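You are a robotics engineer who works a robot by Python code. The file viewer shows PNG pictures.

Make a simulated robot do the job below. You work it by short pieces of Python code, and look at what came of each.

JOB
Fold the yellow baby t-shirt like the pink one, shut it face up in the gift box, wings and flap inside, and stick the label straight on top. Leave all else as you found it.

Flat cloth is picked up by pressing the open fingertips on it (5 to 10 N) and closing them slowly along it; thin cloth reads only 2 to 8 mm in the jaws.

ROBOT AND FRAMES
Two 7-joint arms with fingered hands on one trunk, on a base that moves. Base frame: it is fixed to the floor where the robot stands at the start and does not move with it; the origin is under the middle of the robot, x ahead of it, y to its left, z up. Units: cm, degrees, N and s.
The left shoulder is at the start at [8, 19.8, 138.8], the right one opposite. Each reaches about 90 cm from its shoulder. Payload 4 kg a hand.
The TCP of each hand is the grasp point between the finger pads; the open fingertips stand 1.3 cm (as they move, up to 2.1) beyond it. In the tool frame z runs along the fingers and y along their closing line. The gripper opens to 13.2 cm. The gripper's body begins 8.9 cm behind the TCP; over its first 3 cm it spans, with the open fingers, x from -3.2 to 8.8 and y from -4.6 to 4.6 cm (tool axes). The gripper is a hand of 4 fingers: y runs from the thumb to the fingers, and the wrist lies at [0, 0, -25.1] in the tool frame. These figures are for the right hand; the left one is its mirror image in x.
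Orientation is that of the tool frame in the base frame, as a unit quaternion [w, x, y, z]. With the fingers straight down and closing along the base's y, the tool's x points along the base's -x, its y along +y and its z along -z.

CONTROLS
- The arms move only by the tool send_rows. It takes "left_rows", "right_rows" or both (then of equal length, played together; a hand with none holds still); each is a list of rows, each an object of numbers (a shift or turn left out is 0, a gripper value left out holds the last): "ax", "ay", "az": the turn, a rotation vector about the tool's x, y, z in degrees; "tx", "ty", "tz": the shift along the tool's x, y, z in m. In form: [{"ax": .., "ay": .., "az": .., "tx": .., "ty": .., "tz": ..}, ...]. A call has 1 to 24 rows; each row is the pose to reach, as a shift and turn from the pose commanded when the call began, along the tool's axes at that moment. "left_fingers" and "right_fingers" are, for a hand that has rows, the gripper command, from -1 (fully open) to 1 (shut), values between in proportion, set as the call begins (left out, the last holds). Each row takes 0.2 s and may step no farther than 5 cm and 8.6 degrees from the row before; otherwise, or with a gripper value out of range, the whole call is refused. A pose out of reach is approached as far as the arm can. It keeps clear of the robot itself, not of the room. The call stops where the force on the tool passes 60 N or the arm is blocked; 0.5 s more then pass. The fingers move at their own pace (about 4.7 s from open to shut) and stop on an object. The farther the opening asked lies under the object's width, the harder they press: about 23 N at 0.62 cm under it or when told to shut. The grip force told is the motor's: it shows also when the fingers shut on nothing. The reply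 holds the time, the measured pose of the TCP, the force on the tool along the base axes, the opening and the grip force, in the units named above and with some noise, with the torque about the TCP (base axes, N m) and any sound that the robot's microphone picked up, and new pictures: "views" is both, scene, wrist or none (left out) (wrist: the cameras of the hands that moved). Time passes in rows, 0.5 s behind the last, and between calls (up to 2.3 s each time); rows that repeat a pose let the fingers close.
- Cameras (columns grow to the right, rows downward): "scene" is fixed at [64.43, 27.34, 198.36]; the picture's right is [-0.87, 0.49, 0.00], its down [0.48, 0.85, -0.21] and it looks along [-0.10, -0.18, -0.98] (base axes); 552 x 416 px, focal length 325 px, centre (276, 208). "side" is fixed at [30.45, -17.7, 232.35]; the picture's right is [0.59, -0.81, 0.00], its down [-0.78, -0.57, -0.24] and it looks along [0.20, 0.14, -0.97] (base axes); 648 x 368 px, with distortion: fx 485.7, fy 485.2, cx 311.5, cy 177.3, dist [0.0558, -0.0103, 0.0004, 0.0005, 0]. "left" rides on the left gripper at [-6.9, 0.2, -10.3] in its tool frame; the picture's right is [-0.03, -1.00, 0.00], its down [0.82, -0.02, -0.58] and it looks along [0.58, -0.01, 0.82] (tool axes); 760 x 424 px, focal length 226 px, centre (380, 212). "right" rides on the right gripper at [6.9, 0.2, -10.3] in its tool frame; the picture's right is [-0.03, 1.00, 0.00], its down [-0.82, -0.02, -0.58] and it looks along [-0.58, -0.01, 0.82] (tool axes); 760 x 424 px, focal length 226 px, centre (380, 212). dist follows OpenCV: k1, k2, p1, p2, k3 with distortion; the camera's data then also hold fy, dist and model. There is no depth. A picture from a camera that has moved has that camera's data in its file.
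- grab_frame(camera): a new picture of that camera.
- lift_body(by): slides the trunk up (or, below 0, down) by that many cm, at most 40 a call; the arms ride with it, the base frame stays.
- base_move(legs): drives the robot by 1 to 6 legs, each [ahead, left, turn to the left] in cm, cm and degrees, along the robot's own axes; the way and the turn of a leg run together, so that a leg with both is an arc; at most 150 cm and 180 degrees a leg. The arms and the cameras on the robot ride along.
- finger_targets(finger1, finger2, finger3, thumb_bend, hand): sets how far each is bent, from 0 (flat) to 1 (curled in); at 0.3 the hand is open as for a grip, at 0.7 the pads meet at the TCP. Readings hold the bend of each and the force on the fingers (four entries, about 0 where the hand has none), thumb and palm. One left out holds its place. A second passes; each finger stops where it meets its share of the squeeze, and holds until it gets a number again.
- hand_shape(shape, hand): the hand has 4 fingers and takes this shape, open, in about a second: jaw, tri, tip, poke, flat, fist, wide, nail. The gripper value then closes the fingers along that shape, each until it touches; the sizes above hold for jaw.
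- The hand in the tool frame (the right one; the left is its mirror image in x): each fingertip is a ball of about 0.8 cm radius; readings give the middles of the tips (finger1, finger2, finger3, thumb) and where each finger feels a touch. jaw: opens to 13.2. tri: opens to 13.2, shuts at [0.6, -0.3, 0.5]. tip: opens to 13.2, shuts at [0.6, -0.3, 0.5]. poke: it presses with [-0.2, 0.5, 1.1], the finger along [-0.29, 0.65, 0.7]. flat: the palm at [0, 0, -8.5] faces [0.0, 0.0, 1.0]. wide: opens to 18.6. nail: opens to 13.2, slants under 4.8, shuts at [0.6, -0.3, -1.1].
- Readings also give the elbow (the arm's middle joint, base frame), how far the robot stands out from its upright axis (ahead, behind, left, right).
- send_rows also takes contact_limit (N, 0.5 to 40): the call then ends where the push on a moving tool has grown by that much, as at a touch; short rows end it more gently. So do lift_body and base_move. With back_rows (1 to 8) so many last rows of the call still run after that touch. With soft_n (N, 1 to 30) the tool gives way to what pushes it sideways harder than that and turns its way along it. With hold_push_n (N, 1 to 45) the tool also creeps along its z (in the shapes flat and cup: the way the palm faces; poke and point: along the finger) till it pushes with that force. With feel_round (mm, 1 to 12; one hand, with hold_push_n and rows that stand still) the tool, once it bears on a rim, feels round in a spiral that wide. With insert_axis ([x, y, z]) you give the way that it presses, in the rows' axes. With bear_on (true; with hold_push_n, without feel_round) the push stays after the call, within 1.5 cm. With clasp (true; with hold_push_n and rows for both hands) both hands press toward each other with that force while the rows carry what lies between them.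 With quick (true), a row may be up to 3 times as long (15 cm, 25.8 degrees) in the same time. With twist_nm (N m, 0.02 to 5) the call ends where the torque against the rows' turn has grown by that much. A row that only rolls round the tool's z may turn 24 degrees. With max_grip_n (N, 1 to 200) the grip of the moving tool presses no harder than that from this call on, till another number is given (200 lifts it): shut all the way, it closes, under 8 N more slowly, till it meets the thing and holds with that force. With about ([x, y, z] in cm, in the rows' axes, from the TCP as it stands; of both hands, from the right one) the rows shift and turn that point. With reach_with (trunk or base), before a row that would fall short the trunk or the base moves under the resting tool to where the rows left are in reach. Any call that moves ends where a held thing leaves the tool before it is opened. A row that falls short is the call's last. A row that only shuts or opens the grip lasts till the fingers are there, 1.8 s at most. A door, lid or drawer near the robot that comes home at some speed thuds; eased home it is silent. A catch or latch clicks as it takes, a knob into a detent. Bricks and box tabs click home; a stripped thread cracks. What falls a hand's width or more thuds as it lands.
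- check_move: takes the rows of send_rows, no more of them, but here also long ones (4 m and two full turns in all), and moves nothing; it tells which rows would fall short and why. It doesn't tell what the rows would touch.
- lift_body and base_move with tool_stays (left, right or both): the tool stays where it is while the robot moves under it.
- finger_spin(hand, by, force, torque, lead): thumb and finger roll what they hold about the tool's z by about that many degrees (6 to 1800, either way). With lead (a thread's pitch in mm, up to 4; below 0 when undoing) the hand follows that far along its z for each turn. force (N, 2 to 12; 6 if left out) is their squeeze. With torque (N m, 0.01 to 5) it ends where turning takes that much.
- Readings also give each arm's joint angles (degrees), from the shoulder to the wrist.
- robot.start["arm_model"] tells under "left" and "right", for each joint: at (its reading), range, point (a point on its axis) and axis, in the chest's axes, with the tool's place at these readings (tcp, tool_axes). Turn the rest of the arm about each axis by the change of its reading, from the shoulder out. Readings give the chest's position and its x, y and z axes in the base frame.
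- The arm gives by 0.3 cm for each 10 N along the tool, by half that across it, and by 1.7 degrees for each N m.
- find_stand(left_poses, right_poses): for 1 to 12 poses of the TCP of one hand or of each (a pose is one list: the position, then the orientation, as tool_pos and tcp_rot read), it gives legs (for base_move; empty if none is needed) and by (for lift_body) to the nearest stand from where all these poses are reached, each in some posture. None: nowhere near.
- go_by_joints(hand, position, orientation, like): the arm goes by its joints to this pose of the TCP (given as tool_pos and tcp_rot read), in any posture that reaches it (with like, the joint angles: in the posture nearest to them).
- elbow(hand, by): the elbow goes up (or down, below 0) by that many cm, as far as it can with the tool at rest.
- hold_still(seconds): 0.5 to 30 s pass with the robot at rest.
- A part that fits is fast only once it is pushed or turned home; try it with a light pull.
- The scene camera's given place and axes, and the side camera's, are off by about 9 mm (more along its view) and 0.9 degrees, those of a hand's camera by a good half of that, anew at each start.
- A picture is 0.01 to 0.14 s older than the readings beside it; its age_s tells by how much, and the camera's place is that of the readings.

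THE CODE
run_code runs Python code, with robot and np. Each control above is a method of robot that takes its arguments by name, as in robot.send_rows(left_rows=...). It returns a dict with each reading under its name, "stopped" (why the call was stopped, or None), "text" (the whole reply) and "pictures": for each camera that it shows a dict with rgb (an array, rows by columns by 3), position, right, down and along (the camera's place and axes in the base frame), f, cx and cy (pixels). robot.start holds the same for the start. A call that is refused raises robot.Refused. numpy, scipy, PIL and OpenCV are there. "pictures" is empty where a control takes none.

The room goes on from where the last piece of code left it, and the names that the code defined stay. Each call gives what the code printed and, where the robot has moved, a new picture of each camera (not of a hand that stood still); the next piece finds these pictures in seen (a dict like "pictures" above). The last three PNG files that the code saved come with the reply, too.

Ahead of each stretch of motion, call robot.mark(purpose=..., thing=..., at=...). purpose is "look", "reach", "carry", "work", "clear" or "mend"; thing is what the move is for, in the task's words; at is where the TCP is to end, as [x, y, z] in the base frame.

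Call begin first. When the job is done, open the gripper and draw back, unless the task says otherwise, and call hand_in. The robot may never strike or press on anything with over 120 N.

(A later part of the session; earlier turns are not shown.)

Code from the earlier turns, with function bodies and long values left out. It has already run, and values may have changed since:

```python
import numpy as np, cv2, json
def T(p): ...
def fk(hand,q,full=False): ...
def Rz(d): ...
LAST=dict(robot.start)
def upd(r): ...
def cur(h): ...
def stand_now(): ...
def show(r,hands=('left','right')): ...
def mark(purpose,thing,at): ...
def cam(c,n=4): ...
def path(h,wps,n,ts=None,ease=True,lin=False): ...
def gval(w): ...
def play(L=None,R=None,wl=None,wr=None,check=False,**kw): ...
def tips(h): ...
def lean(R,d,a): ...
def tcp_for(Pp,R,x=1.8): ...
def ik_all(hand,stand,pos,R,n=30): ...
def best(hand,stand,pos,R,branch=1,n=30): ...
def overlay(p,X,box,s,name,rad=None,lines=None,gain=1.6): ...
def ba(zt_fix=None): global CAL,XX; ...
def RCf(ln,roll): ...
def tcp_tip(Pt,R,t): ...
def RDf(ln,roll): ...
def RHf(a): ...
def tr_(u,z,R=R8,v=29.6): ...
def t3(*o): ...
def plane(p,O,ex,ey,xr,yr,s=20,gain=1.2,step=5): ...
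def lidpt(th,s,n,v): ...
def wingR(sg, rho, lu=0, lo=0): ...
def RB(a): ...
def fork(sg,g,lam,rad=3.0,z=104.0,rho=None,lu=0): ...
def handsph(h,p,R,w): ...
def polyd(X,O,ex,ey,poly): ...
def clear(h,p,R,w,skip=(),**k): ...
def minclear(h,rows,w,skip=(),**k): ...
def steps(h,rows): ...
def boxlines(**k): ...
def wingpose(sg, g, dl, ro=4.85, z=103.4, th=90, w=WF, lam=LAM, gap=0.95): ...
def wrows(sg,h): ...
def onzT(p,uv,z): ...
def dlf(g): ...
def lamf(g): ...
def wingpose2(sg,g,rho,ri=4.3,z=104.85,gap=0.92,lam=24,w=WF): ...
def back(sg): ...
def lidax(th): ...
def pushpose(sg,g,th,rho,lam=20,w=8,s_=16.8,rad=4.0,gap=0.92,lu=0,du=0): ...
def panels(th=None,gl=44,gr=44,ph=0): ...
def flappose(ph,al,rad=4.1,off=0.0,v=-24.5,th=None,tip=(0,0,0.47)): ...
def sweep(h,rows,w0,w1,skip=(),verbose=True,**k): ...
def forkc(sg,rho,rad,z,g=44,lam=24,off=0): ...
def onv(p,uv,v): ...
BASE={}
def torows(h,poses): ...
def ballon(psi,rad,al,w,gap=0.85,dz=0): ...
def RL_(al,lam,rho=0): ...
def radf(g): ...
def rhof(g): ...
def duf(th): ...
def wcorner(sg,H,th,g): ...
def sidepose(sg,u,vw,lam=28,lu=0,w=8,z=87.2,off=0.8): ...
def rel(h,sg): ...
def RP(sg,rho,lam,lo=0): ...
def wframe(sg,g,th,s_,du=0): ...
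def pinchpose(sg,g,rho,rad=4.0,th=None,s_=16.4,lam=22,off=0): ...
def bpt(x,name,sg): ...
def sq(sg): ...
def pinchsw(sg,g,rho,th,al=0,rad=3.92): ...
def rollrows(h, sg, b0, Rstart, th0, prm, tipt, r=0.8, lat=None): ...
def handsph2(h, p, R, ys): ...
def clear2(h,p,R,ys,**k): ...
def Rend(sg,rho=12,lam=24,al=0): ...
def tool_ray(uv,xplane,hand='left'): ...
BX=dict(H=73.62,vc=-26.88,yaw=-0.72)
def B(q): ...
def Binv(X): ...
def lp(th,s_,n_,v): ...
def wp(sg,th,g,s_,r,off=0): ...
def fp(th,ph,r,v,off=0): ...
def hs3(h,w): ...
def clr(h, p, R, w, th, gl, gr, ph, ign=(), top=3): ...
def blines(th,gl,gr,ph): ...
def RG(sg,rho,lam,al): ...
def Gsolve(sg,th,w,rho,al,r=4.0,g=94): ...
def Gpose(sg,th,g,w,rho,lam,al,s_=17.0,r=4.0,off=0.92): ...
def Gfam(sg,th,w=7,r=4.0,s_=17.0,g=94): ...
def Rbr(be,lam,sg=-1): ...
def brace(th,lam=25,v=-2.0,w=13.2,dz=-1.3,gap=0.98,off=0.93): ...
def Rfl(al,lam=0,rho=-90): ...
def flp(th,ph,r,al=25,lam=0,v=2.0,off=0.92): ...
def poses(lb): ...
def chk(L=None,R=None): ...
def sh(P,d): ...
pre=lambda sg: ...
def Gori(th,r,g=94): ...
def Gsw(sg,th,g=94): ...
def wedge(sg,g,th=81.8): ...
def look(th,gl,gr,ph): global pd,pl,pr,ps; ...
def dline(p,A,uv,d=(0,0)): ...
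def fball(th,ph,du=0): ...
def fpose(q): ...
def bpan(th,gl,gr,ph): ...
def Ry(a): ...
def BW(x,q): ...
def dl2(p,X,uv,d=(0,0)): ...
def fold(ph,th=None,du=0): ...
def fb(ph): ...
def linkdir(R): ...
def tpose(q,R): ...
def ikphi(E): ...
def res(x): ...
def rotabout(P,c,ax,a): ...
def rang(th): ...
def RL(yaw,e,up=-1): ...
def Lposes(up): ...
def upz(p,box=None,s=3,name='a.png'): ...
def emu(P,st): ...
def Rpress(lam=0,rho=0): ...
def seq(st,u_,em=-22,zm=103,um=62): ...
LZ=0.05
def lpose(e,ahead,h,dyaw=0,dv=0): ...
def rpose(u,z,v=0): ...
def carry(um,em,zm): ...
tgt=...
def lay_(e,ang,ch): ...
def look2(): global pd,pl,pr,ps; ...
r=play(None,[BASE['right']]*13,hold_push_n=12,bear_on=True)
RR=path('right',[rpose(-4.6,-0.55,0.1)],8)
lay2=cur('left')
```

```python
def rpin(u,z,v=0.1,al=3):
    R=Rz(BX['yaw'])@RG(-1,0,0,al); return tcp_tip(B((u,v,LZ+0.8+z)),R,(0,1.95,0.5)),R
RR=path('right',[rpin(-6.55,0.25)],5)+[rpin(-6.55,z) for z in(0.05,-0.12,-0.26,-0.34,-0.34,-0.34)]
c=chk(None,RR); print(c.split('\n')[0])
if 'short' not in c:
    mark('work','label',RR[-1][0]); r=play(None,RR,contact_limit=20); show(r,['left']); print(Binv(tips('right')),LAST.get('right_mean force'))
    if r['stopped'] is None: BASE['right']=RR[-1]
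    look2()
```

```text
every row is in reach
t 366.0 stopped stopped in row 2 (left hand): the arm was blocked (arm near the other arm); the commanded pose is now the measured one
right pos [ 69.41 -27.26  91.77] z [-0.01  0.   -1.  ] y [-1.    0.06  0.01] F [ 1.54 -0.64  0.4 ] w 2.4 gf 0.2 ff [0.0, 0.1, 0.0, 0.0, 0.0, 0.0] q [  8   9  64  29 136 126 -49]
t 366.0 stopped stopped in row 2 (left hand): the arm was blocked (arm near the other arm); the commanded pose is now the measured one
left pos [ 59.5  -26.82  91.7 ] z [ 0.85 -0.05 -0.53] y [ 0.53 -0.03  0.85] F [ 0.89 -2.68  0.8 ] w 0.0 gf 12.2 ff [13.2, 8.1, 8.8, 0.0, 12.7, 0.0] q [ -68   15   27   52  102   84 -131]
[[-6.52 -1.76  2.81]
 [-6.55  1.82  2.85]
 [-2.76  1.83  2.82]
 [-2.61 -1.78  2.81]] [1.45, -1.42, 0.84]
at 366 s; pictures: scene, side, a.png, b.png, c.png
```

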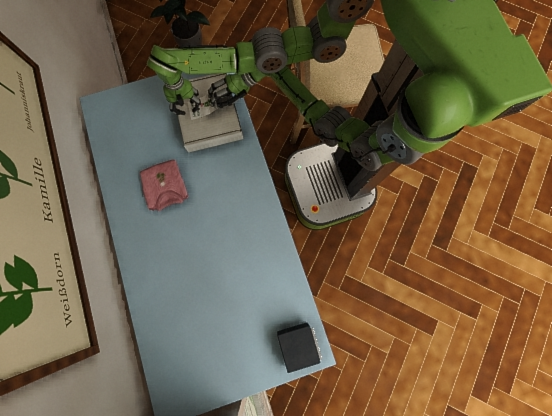

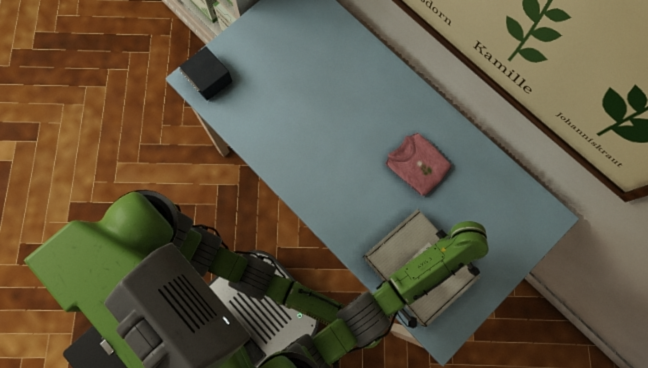

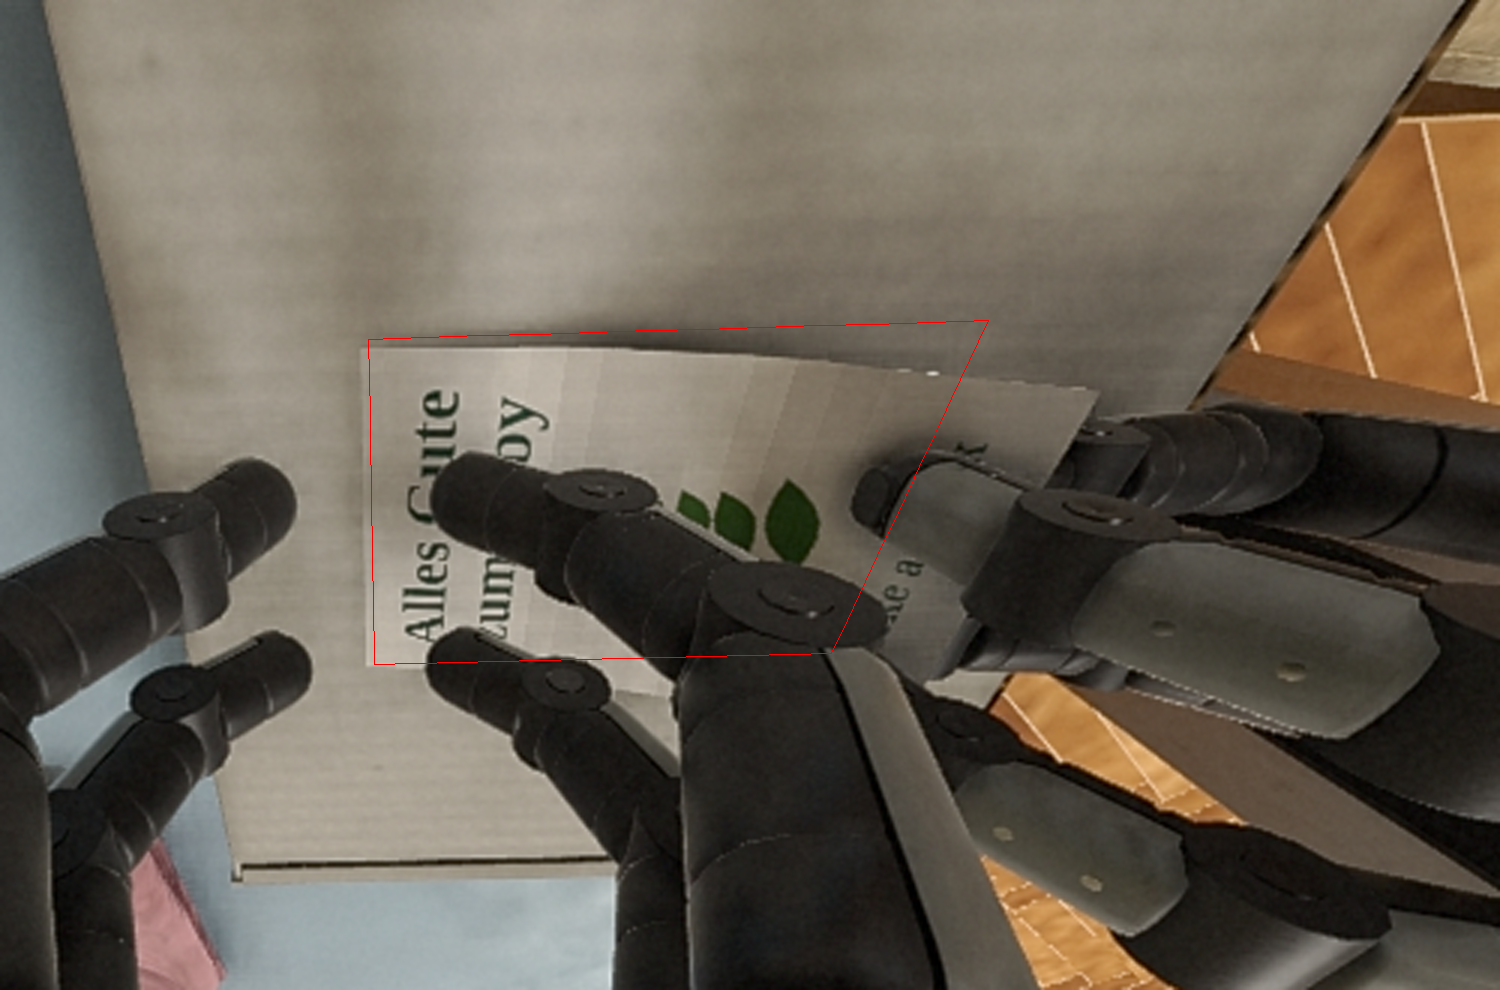

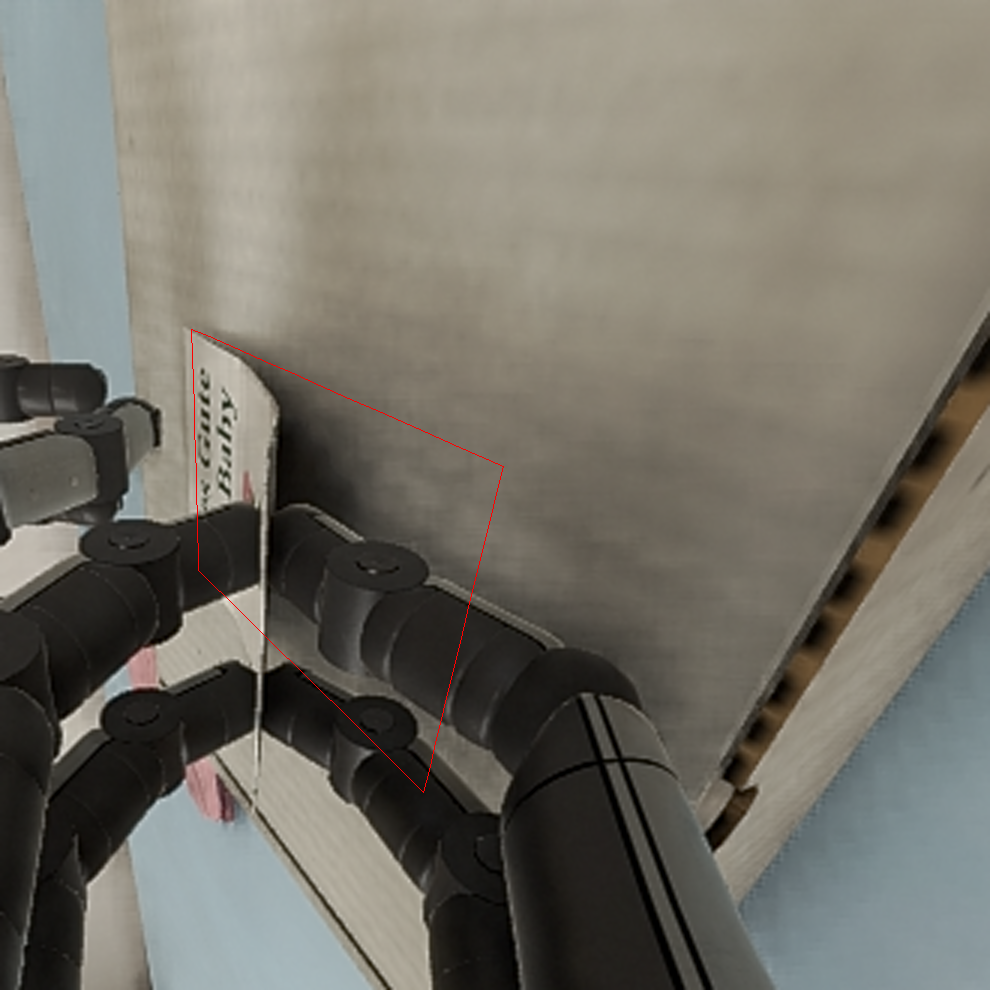

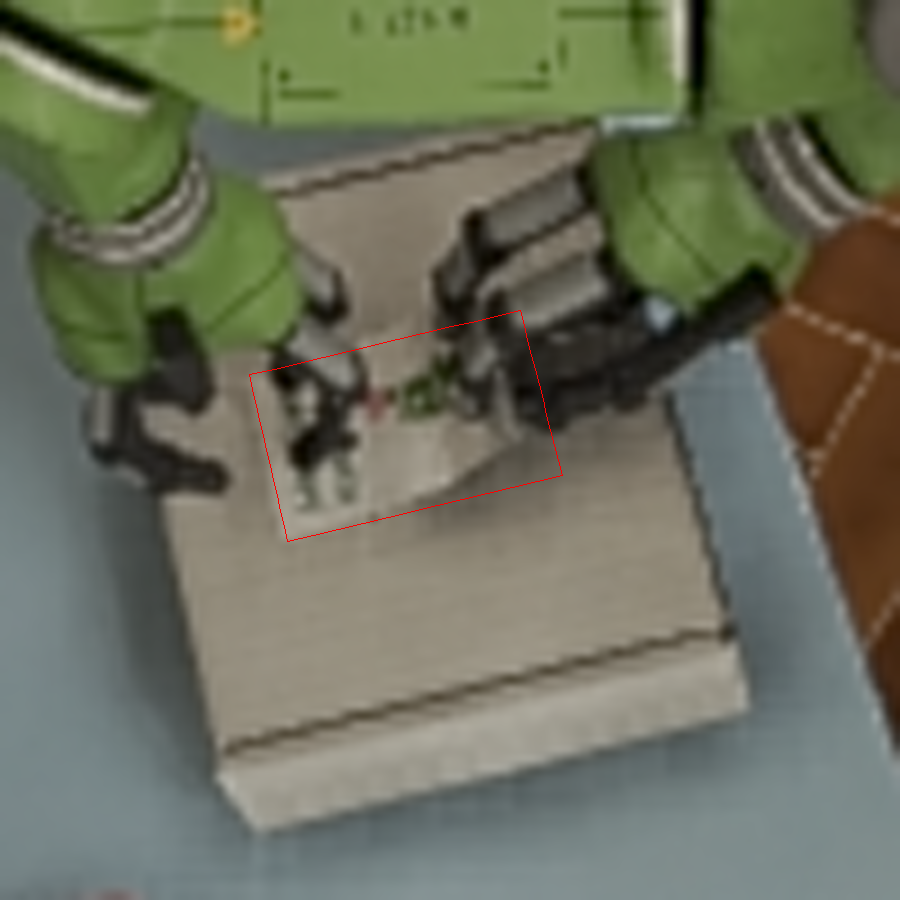

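```python
BASE.clear(); print(LAST['trunk travel left (down, up)'])
for dz in(0,5,8,11):
    st=stand_now(); st=st[:3]+(st[3]+dz,); o=[]
    for mg,q in ik_all('right',st,*rpose(-4.6,0,0.1),n=24):
        if q[5]>0 and mg>8: P=fk('right',q,True)[2]@Rz(st[2]).T+np.array([st[0],st[1],st[3]]); o.append((round(q[2]),round(P[3][2],1)))
    print(dz,sorted(o)[::2],best('left',st,*cur('left')))
```

```text
[-74.2, 9.8]
0 [(-15, np.float64(106.4)), (-5, np.float64(106.5)), (6, np.float64(106.8)), (16, np.float64(107.5)), (27, np.float64(108.4)), (37, np.float64(109.7)), (48, np.float64(111.4)), (58, np.float64(113.6)), (69, np.float64(116.4))] (39, array([ -68,   16,   24,   54,  102,   84, -132]), array([ 27.,   3., 107.]), array([ 38., -26., 105.]))
5 [(-15, np.float64(110.7)), (-5, np.float64(110.8)), (6, np.float64(111.2)), (16, np.float64(111.9)), (27, np.float64(112.9)), (37, np.float64(114.4)), (48, np.float64(116.3)), (58, np.float64(118.8))] (39, array([ -68,   20,   16,   49,  101,   78, -122]), array([ 27.,   2., 111.]), array([ 38., -26., 105.]))
8 [(-15, np.float64(113.5)), (-5, np.float64(113.6)), (6, np.float64(114.0)), (16, np.float64(114.7)), (27, np.float64(115.9)), (37, np.float64(117.4)), (48, np.float64(119.5)), (58, np.float64(122.5))] (38, array([ -68,   23,   16,   40,  100,   73, -114]), array([ 27.,   1., 115.]), array([ 38., -26., 105.]))
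11 [(-15, np.float64(116.5)), (-5, np.float64(116.6)), (6, np.float64(117.0)), (16, np.float64(117.8)), (27, np.float64(119.1)), (37, np.float64(120.8)), (48, np.float64(123.3))] (32, array([ -68,   29,    7,   34,   98,   69, -105]), array([ 28.,   0., 118.]), array([ 38., -26., 105.]))
at 366 s; pictures: none, as the robot has not moved
```

```python
pL0=cur('left'); mark('mend','label',cur('right')[0])
r=upd(robot.lift_body(by=8,tool_stays='both')); show(r); print(T(LAST['right_elbow']),np.round(stand_now(),1),cur('left')[0]-pL0[0])
look2()
```

```text
t 366.4 stopped None
left pos [ 59.5  -26.83  91.7 ] z [ 0.85 -0.05 -0.53] y [ 0.53 -0.03  0.85] F [ 0.89 -2.68  0.8 ] w 0.0 gf 11.8 ff [13.2, 8.0, 8.9, 0.0, 12.7, 0.0] q [ -68   15   27   52  102   84 -131]
right pos [ 69.38 -27.3   91.77] z [-0.01  0.   -1.  ] y [-1.    0.06  0.01] F [ 1.55 -0.74  0.5 ] w 2.4 gf 0.0 ff [0.0, 0.0, 0.1, 0.1, 0.0, 0.1] q [  8   8  64  29 136 126 -49]
[ 38.91 -22.57 114.9 ] [ 11.9  -0.1  -0.1 133.3] [ 0.   -0.01  0.  ]
at 366 s; pictures: scene, side, a.png, b.png, c.png
```

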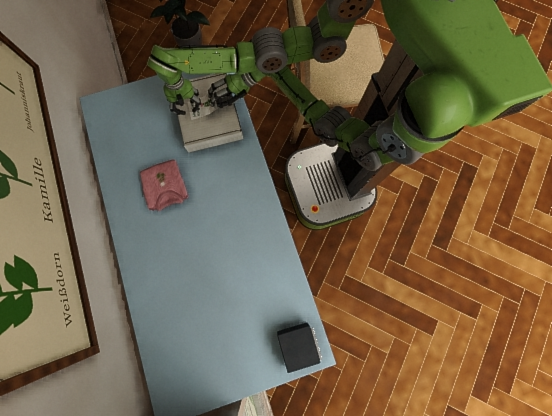

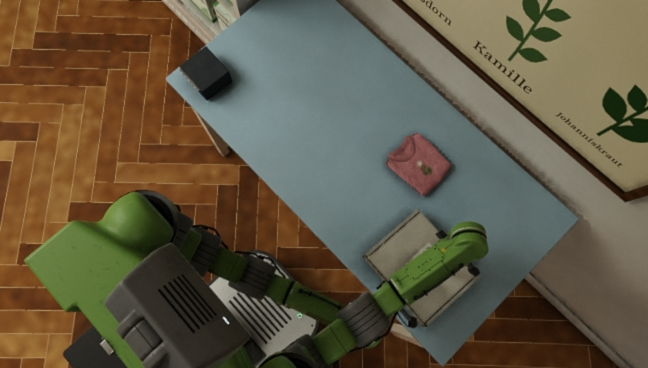

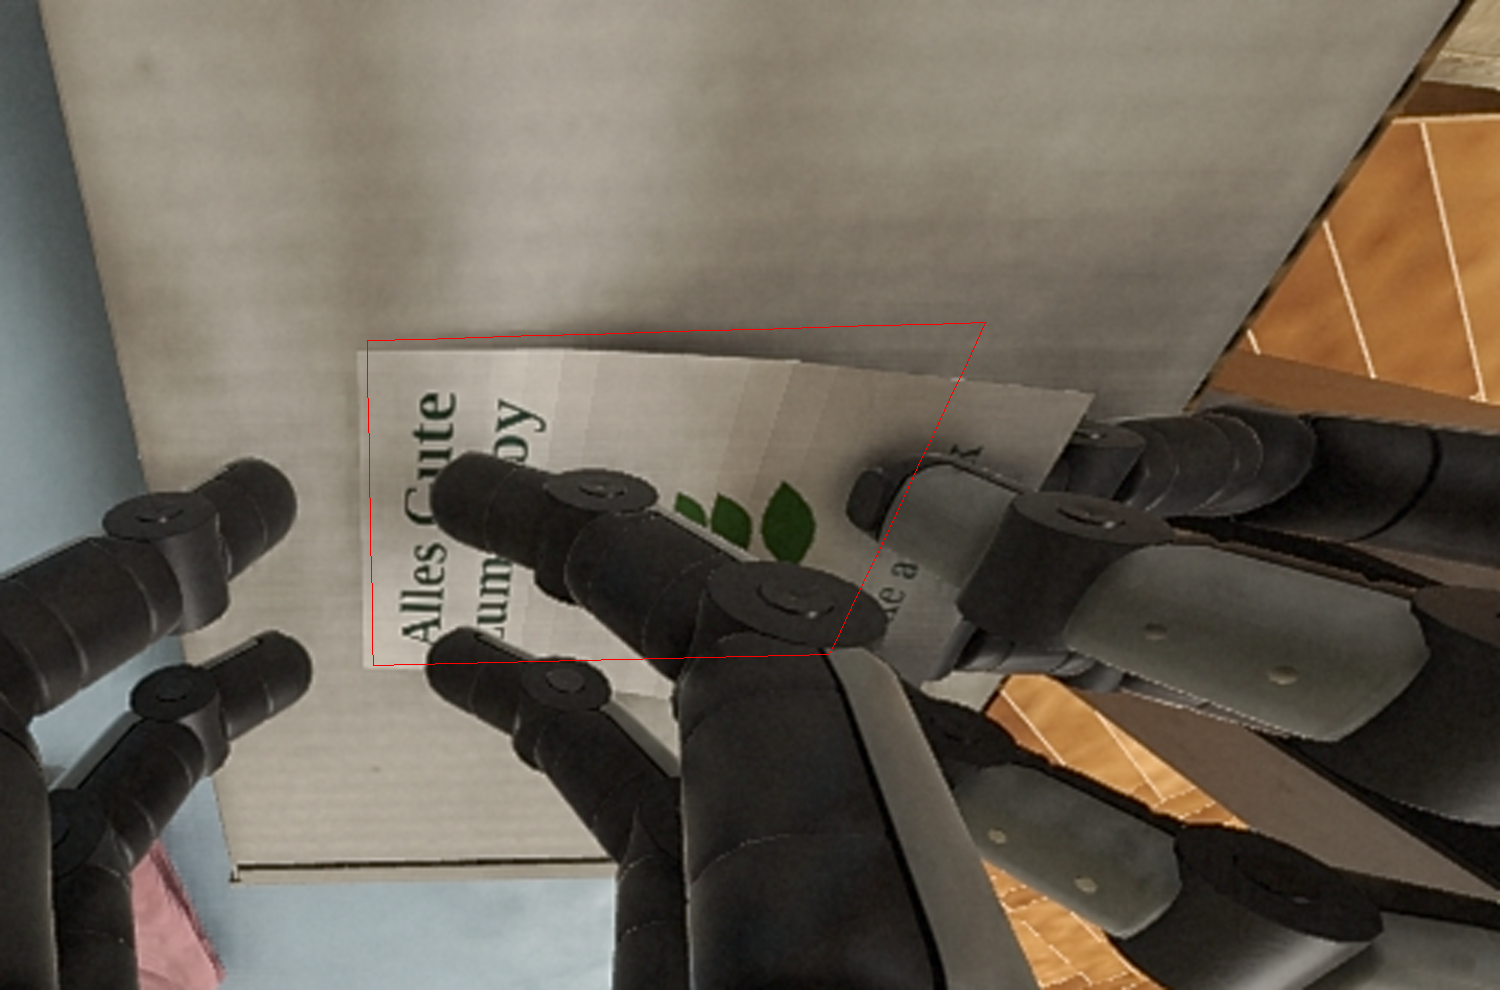

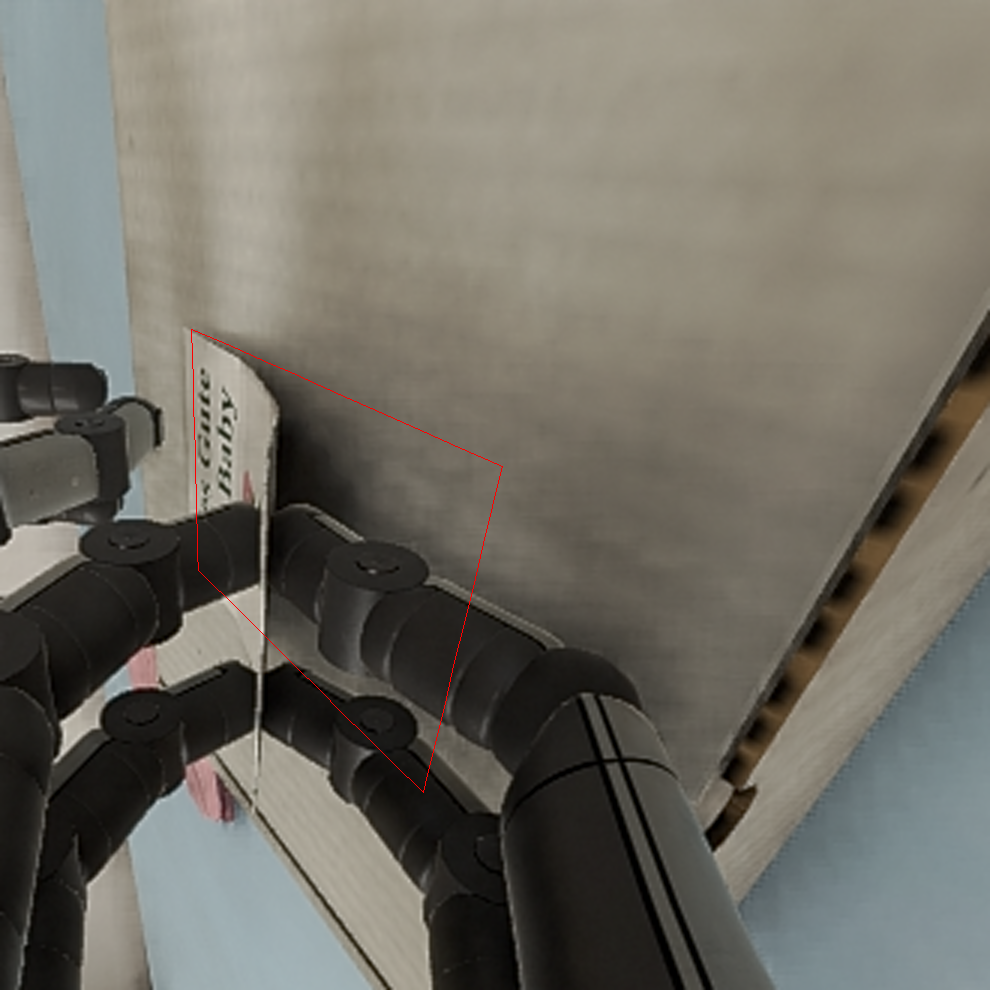

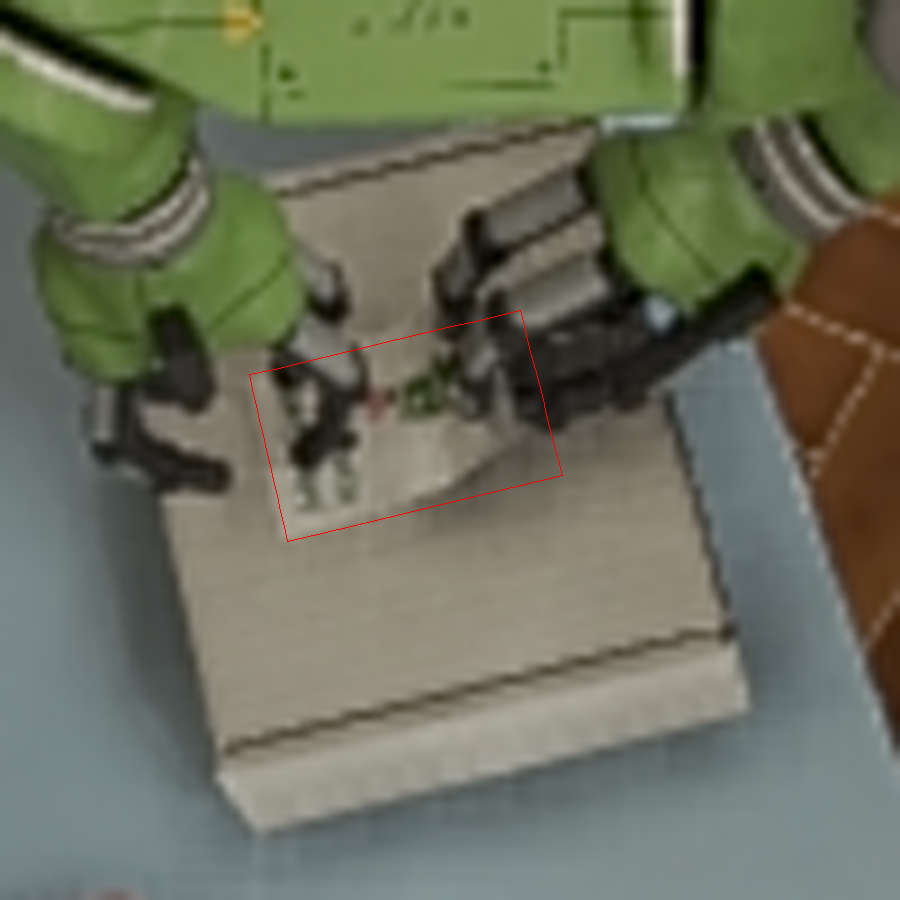

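```python
print(r['text'])
```

```text
time_s: 366.4
left_tool_pos: [53.81, -36.94, 91.7]
left_tcp_rot: [0.38, 0.688, 0.54, 0.301]
left_contact_force: [0.4, -2.8, 0.8]
left_wrist_torque: [0.6, 0.48, 0.25]
left_gripper_width: 0.0
left_gripper_force: 11.8
left_shape: jaw
left_bend: [0.7, 0.7, 0.72, 0.7]
left_finger forces: [13.2, 8.0, 8.9, 0.0, 12.7, 0.0]
left_fingertips: [[-1.8, 0.73, 0.51], [1.85, 0.78, 0.53], [1.83, -0.46, 0.49], [-1.92, -0.32, 0.44]]
left_touch: [[-1.9, 0.22, 0.5], [1.76, 0.17, 0.5], [1.78, 0.17, 0.55], [-1.77, 0.18, 0.48]]
left_joint angles: [-67.8, 14.7, 27.2, 51.5, 101.6, 83.6, -131.4]
left_elbow: [26.6, -1.7, 107.0]
right_tool_pos: [63.45, -39.15, 91.77]
right_tcp_rot: [-0.001, -0.618, 0.786, 0.003]
right_contact_force: [1.4, -1.0, 0.5]
right_wrist_torque: [0.13, 0.24, 0.14]
right_gripper_width: 2.4
right_gripper_force: 0.0
right_shape: jaw
right_bend: [0.63, 0.63, 0.63, 0.63]
right_finger forces: [0.0, 0.0, 0.1, 0.1, 0.0, 0.1]
right_fingertips: [[1.78, 1.88, 0.47], [-1.8, 1.9, 0.44], [-1.8, -1.89, 0.44], [1.81, -2.03, 0.44]]
right_joint angles: [8.5, 8.5, 63.6, 28.6, 135.7, 125.8, -49.4]
right_elbow: [34.3, -29.1, 114.9]
right hand out of reach, approached as far as the arm can: row 1
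trunk travel left (down, up): [-74.2, 9.8]
robot x, y, heading: [11.2, -1.92, -10.6]
stands out: [64.0, 28.0, 28.0, 37.0]
chest position: [11.7, -2.2, 133.27]
chest axes: [[0.9839, -0.1786, -0.0021], [0.1786, 0.9839, 0.0015], [0.0018, -0.0019, 1.0]]
stops so far: 2
at 366 s; pictures: none, as the robot has not moved
```

```python
r=upd(robot.lift_body(by=7,tool_stays='left')); show(r); print(T(LAST['right_elbow']),np.round(stand_now(),1),cur('left')[0]-pL0[0]); print([l for l in r['text'].split('\n') if 'reach' in l or 'stop' in l])
pl=cam('left',3); overlay(pl,None,(290,0,620,330),3,'b.png',None,[tgt],1.3);
```

```text
t 368.2 stopped None
left pos [ 59.47 -26.85  91.68] z [ 0.85 -0.05 -0.53] y [ 0.53 -0.04  0.85] F [ 1.35 -3.01  1.4 ] w 0.0 gf 12.3 ff [13.2, 8.0, 8.9, 0.1, 12.7, 0.0] q [ -68   20   21   40  100   75 -116]
right pos [ 69.39 -27.29  98.72] z [-0.  0. -1.] y [-1.    0.06  0.  ] F [ 1.5  -0.44 -0.2 ] w 2.4 gf 0.0 ff [0.0, 0.0, 0.0, 0.0, 0.0, 0.0] q [  8   8  65  27 136 125 -49]
[ 38.91 -22.57 122.  ] [ 11.9  -0.1  -0.1 139.9] [-0.03 -0.04 -0.02]
['stops so far: 2']
at 368 s; pictures: scene, right, side, b.png
```

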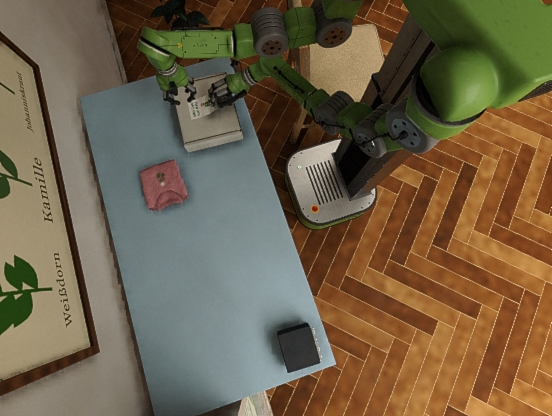

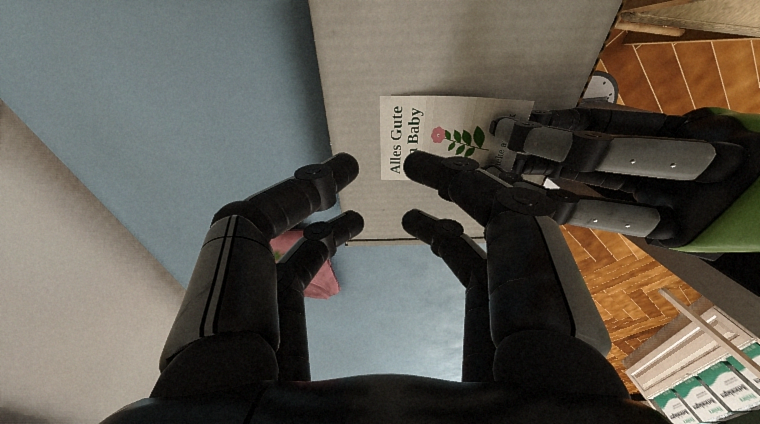

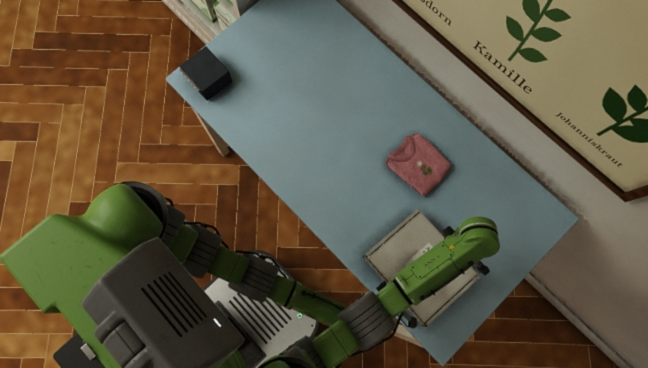

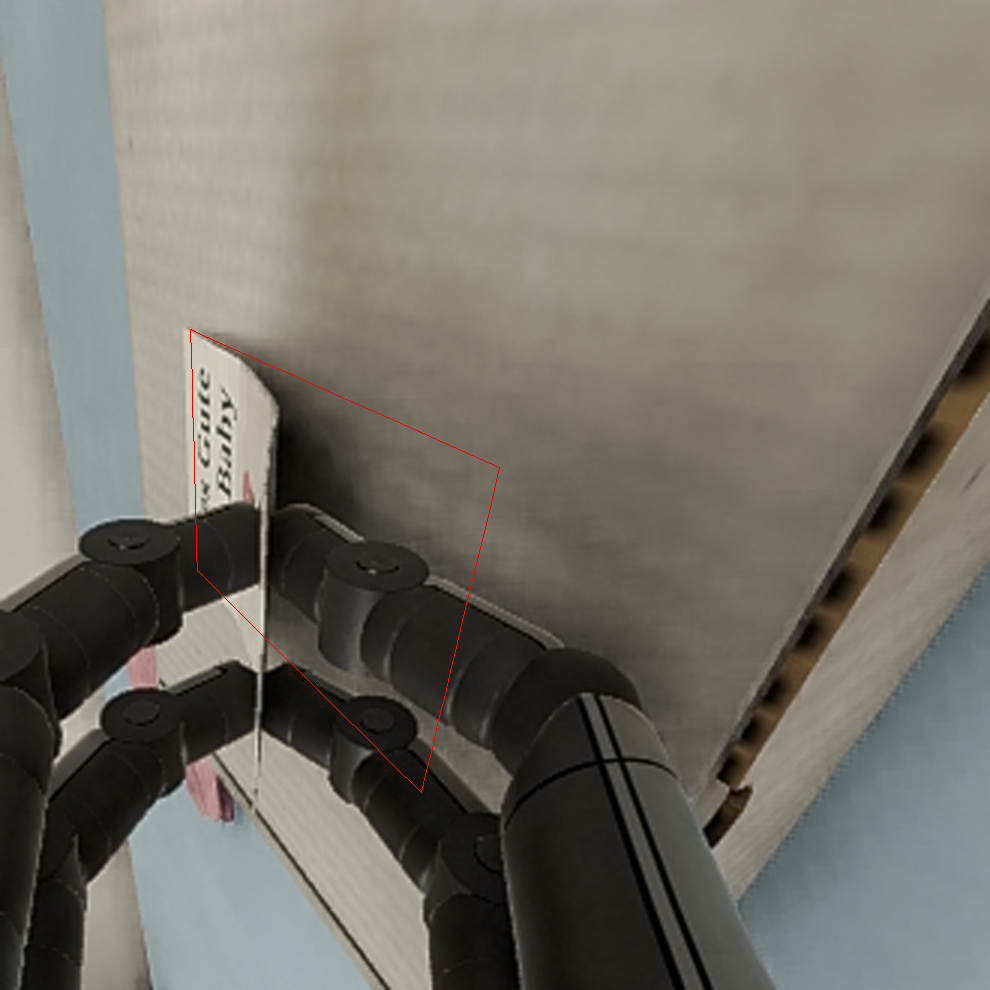

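```python
BASE.clear()
RR=path('right',[rpin(-6.55,0.6)],8); c=chk(None,RR+[rpin(-6.55,-0.5)]); print(c.split('\n')[0])
if 'short' not in c:
    mark('work','label',rpin(-6.55,0)[0]); r=play(None,RR); print(T(LAST['right_elbow']))
    if r['stopped'] is None:
        BASE['right']=RR[-1]; r=play(None,[RR[-1]]*9,hold_push_n=12,bear_on=True); show(r,['left']); BASE.clear(); print(Binv(tips('right')),LAST.get('right_mean force'))
    look2()
```

```text
every row is in reach
t 370.4 stopped None
right pos [ 69.41 -27.12  90.62] z [ 0.05 -0.01 -1.  ] y [-1.    0.06 -0.05] F [ 1.9  -0.98  1.8 ] w 2.4 gf 0.1 ff [0.1, 0.0, 0.0, 0.0, 0.0, 0.1] q [  8   6  54  33 145 109 -40]
[ 37.54 -22.3  117.9 ]
t 372.4 stopped None
right pos [ 69.5  -27.15  90.14] z [ 0.05 -0.   -1.  ] y [-1.    0.06 -0.05] F [-1.68 -0.81 10.4 ] w 2.38 gf 0.1 ff [3.1, 7.2, 0.0, 0.0, 0.0, 0.0] q [  8   8  52  32 146 108 -40]
t 372.4 stopped None
left pos [ 59.52 -26.79  91.68] z [ 0.85 -0.05 -0.53] y [ 0.53 -0.03  0.85] F [ 3.29 -3.06  0.5 ] w 0.0 gf 12.2 ff [13.9, 7.5, 8.1, 0.1, 13.1, 0.0] q [ -68   20   21   40  100   74 -116]
[[-6.43 -1.65  1.08]
 [-6.45  1.93  1.11]
 [-2.66  1.93  1.29]
 [-2.52 -1.68  1.3 ]] [-0.92, -0.13, 8.43]
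at 372 s; pictures: scene, right, side, a.png, b.png, c.png
```

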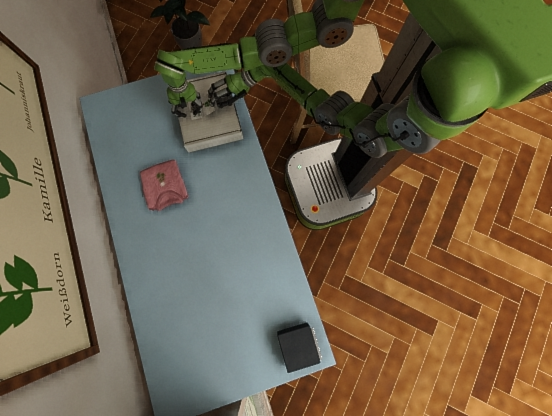

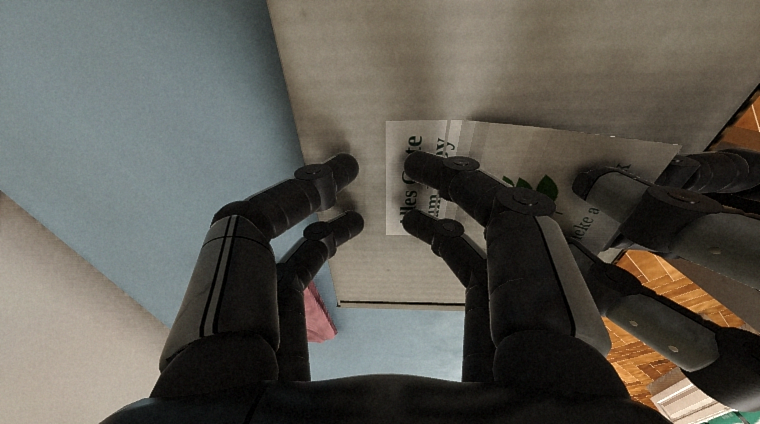

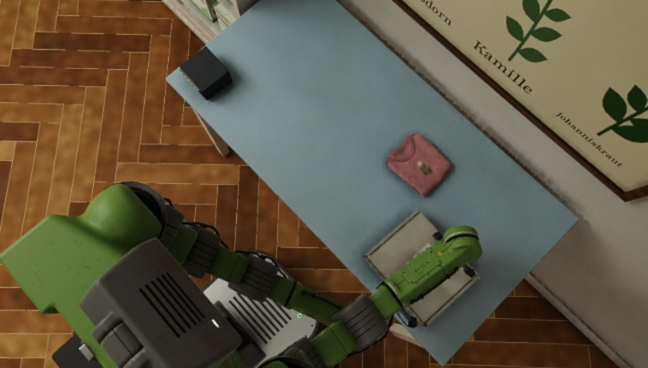

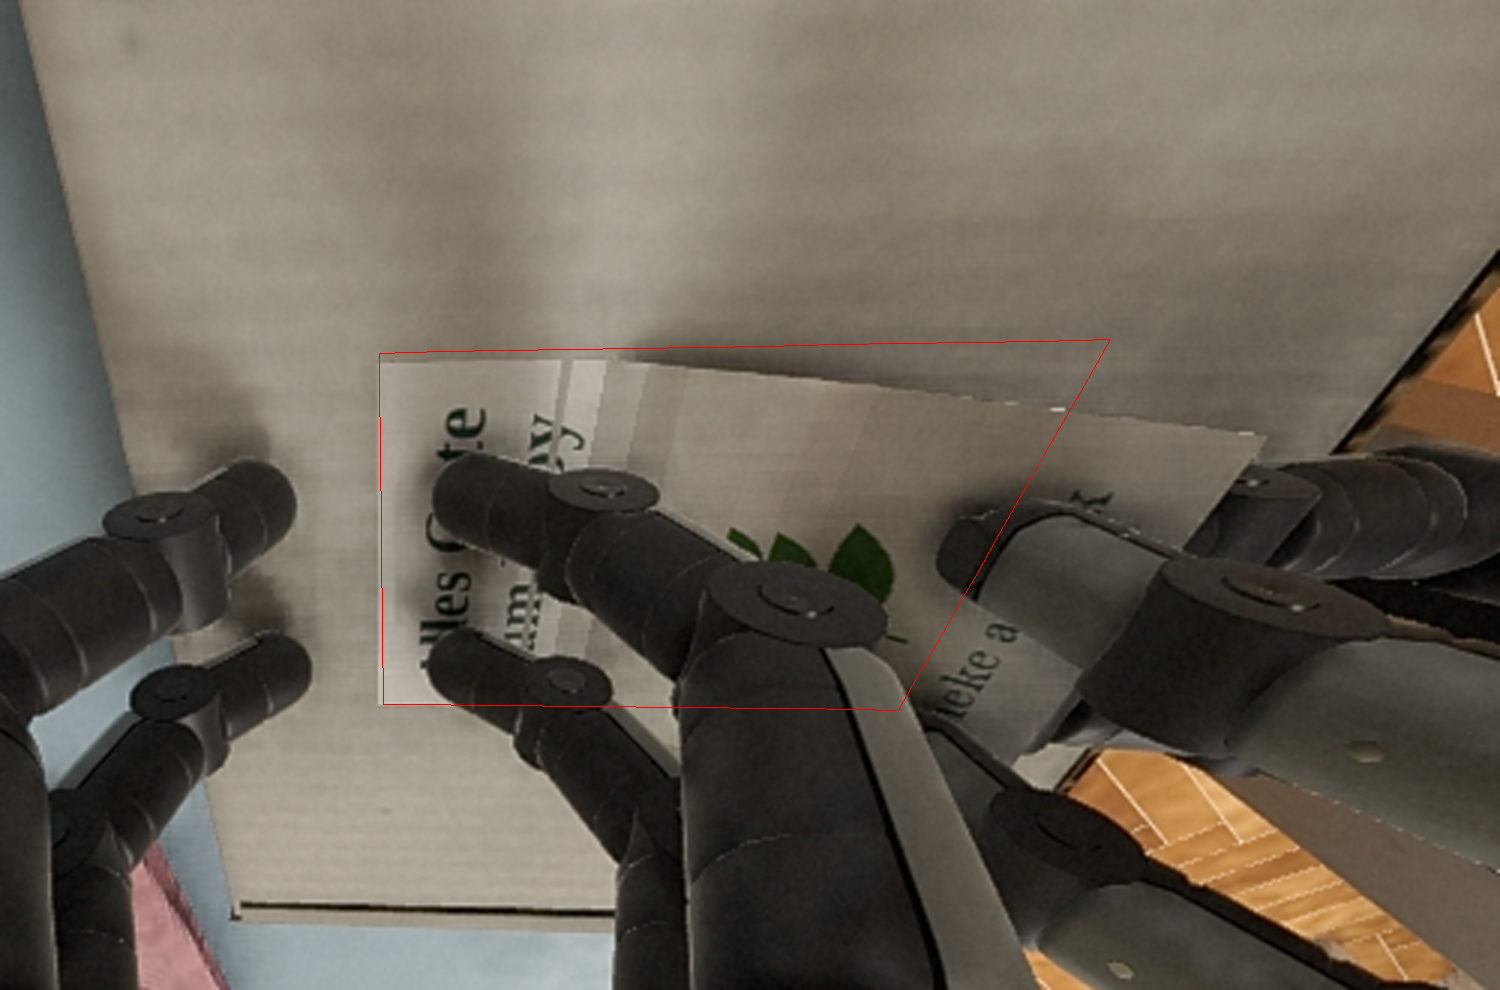

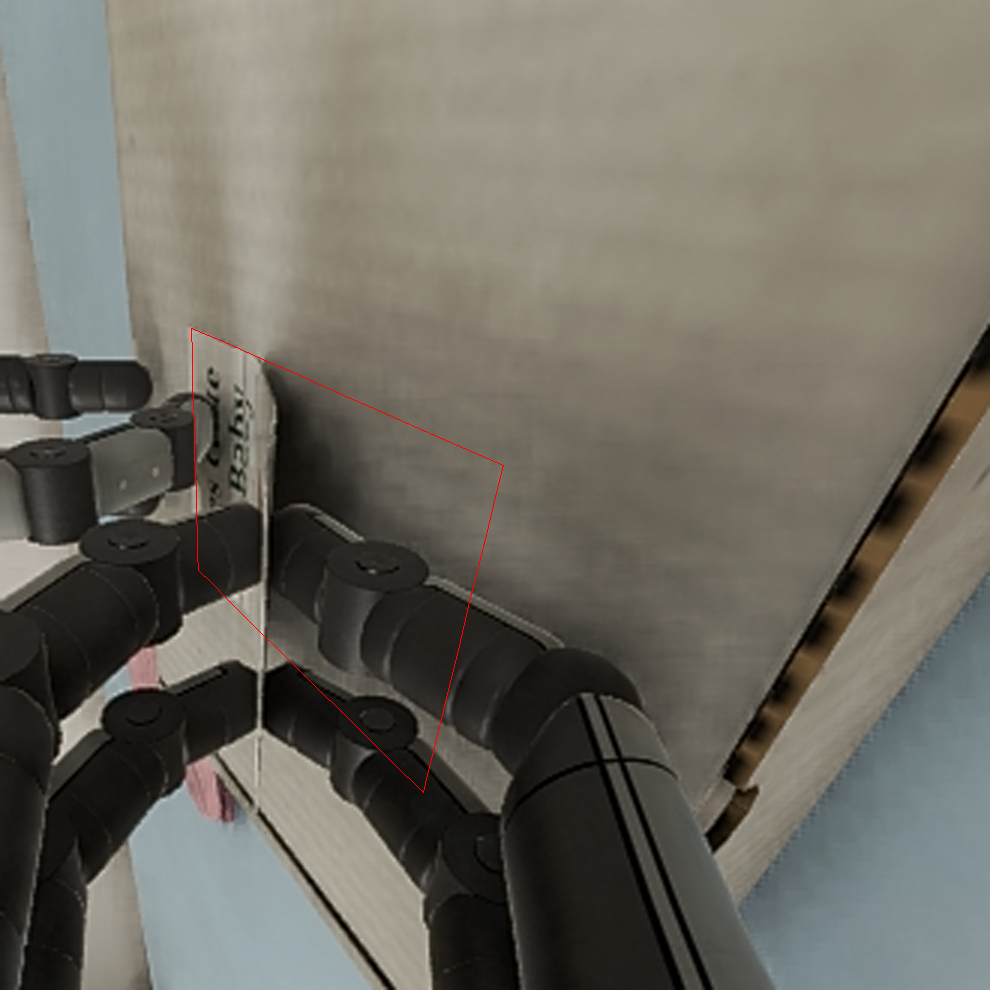

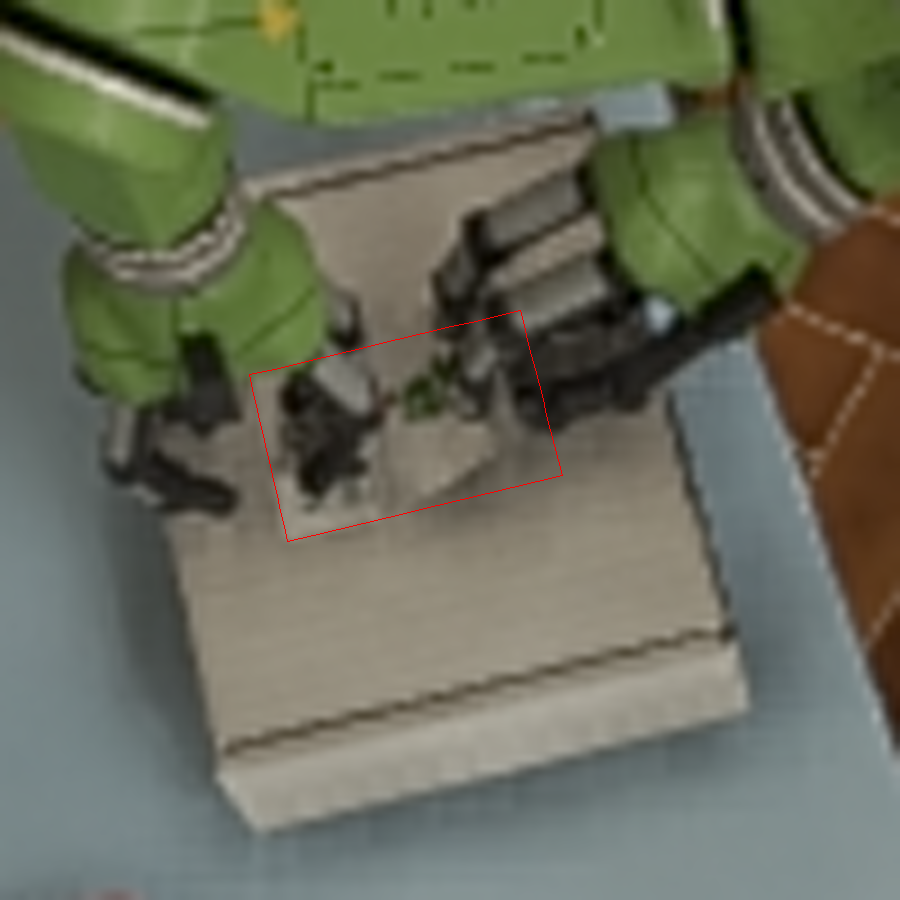

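```python
p0,R0=cur('left'); eu=Rz(BX['yaw'])@np.array([1.,0,0]); ez=np.array([0,0,1.])
first=[(p0+0.1*ez,R0),(p0+0.25*ez-0.1*eu,R0),(p0+0.4*ez-0.5*eu,R0),(p0+0.55*ez-1.2*eu,R0),(p0+0.7*ez-2.1*eu,R0),(p0+0.85*ez-3.1*eu,R0)]
tail=[((-4.1,0.5,1.2),30),((-4.9,2.0,1.9),28),((-5.2,4.6,2.8),26),((-5.0,8.0,3.8),24),((-4.4,11.8,4.8),22),((-3.6,15.4,5.7),20),((-2.9,18.3,6.4),19),((-2.5,20.2,6.8),18),((-2.3,21,7),18)]
LL=first+[(p0+np.array(d),RL(BX['yaw'],e_,1)) for d,e_ in tail]
print([clr('left',p,R,min(2.2,0.56*(i+2)),0,89,89,90,top=1)[0][0] for i,(p,R) in enumerate(LL)]); c=chk(LL); print(c.split('\n')[0],steps('left',LL))
if 'short' not in c:
    mark('clear','label',LL[-1][0]); r=play(LL,None,wl=2.2); show(r,['right']); look2()
```

```text
[0.43, 0.45, 0.45, 0.6, 0.75, 0.9, 1.26, 2.04, 2.94, 3.8, 4.52, 5.34, 6.71, 7.98, 8.61]
every row is in reach (np.float64(3.97), np.float64(2.02))
t 377.1 stopped None
left pos [57.12 -5.76 98.8 ] z [ 0.95 -0.06 -0.31] y [ 0.31 -0.02  0.95] F [ 0.77 -3.72  0.9 ] w 1.1 gf 0.2 ff [0.1, 0.1, 0.6, 0.0, 0.5, 0.1] q [ -60  -32   40   83   93   70 -122]
t 377.1 stopped None
right pos [ 69.63 -27.21  90.05] z [ 0.05 -0.01 -1.  ] y [-1.    0.06 -0.05] F [-0.41 -2.82 13.1 ] w 2.35 gf 0.2 ff [5.8, 5.8, 0.0, 0.0, 0.1, 0.0] q [  8   8  51  32 146 108 -39]
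at 377 s; pictures: scene, left, side, a.png, b.png, c.png
```

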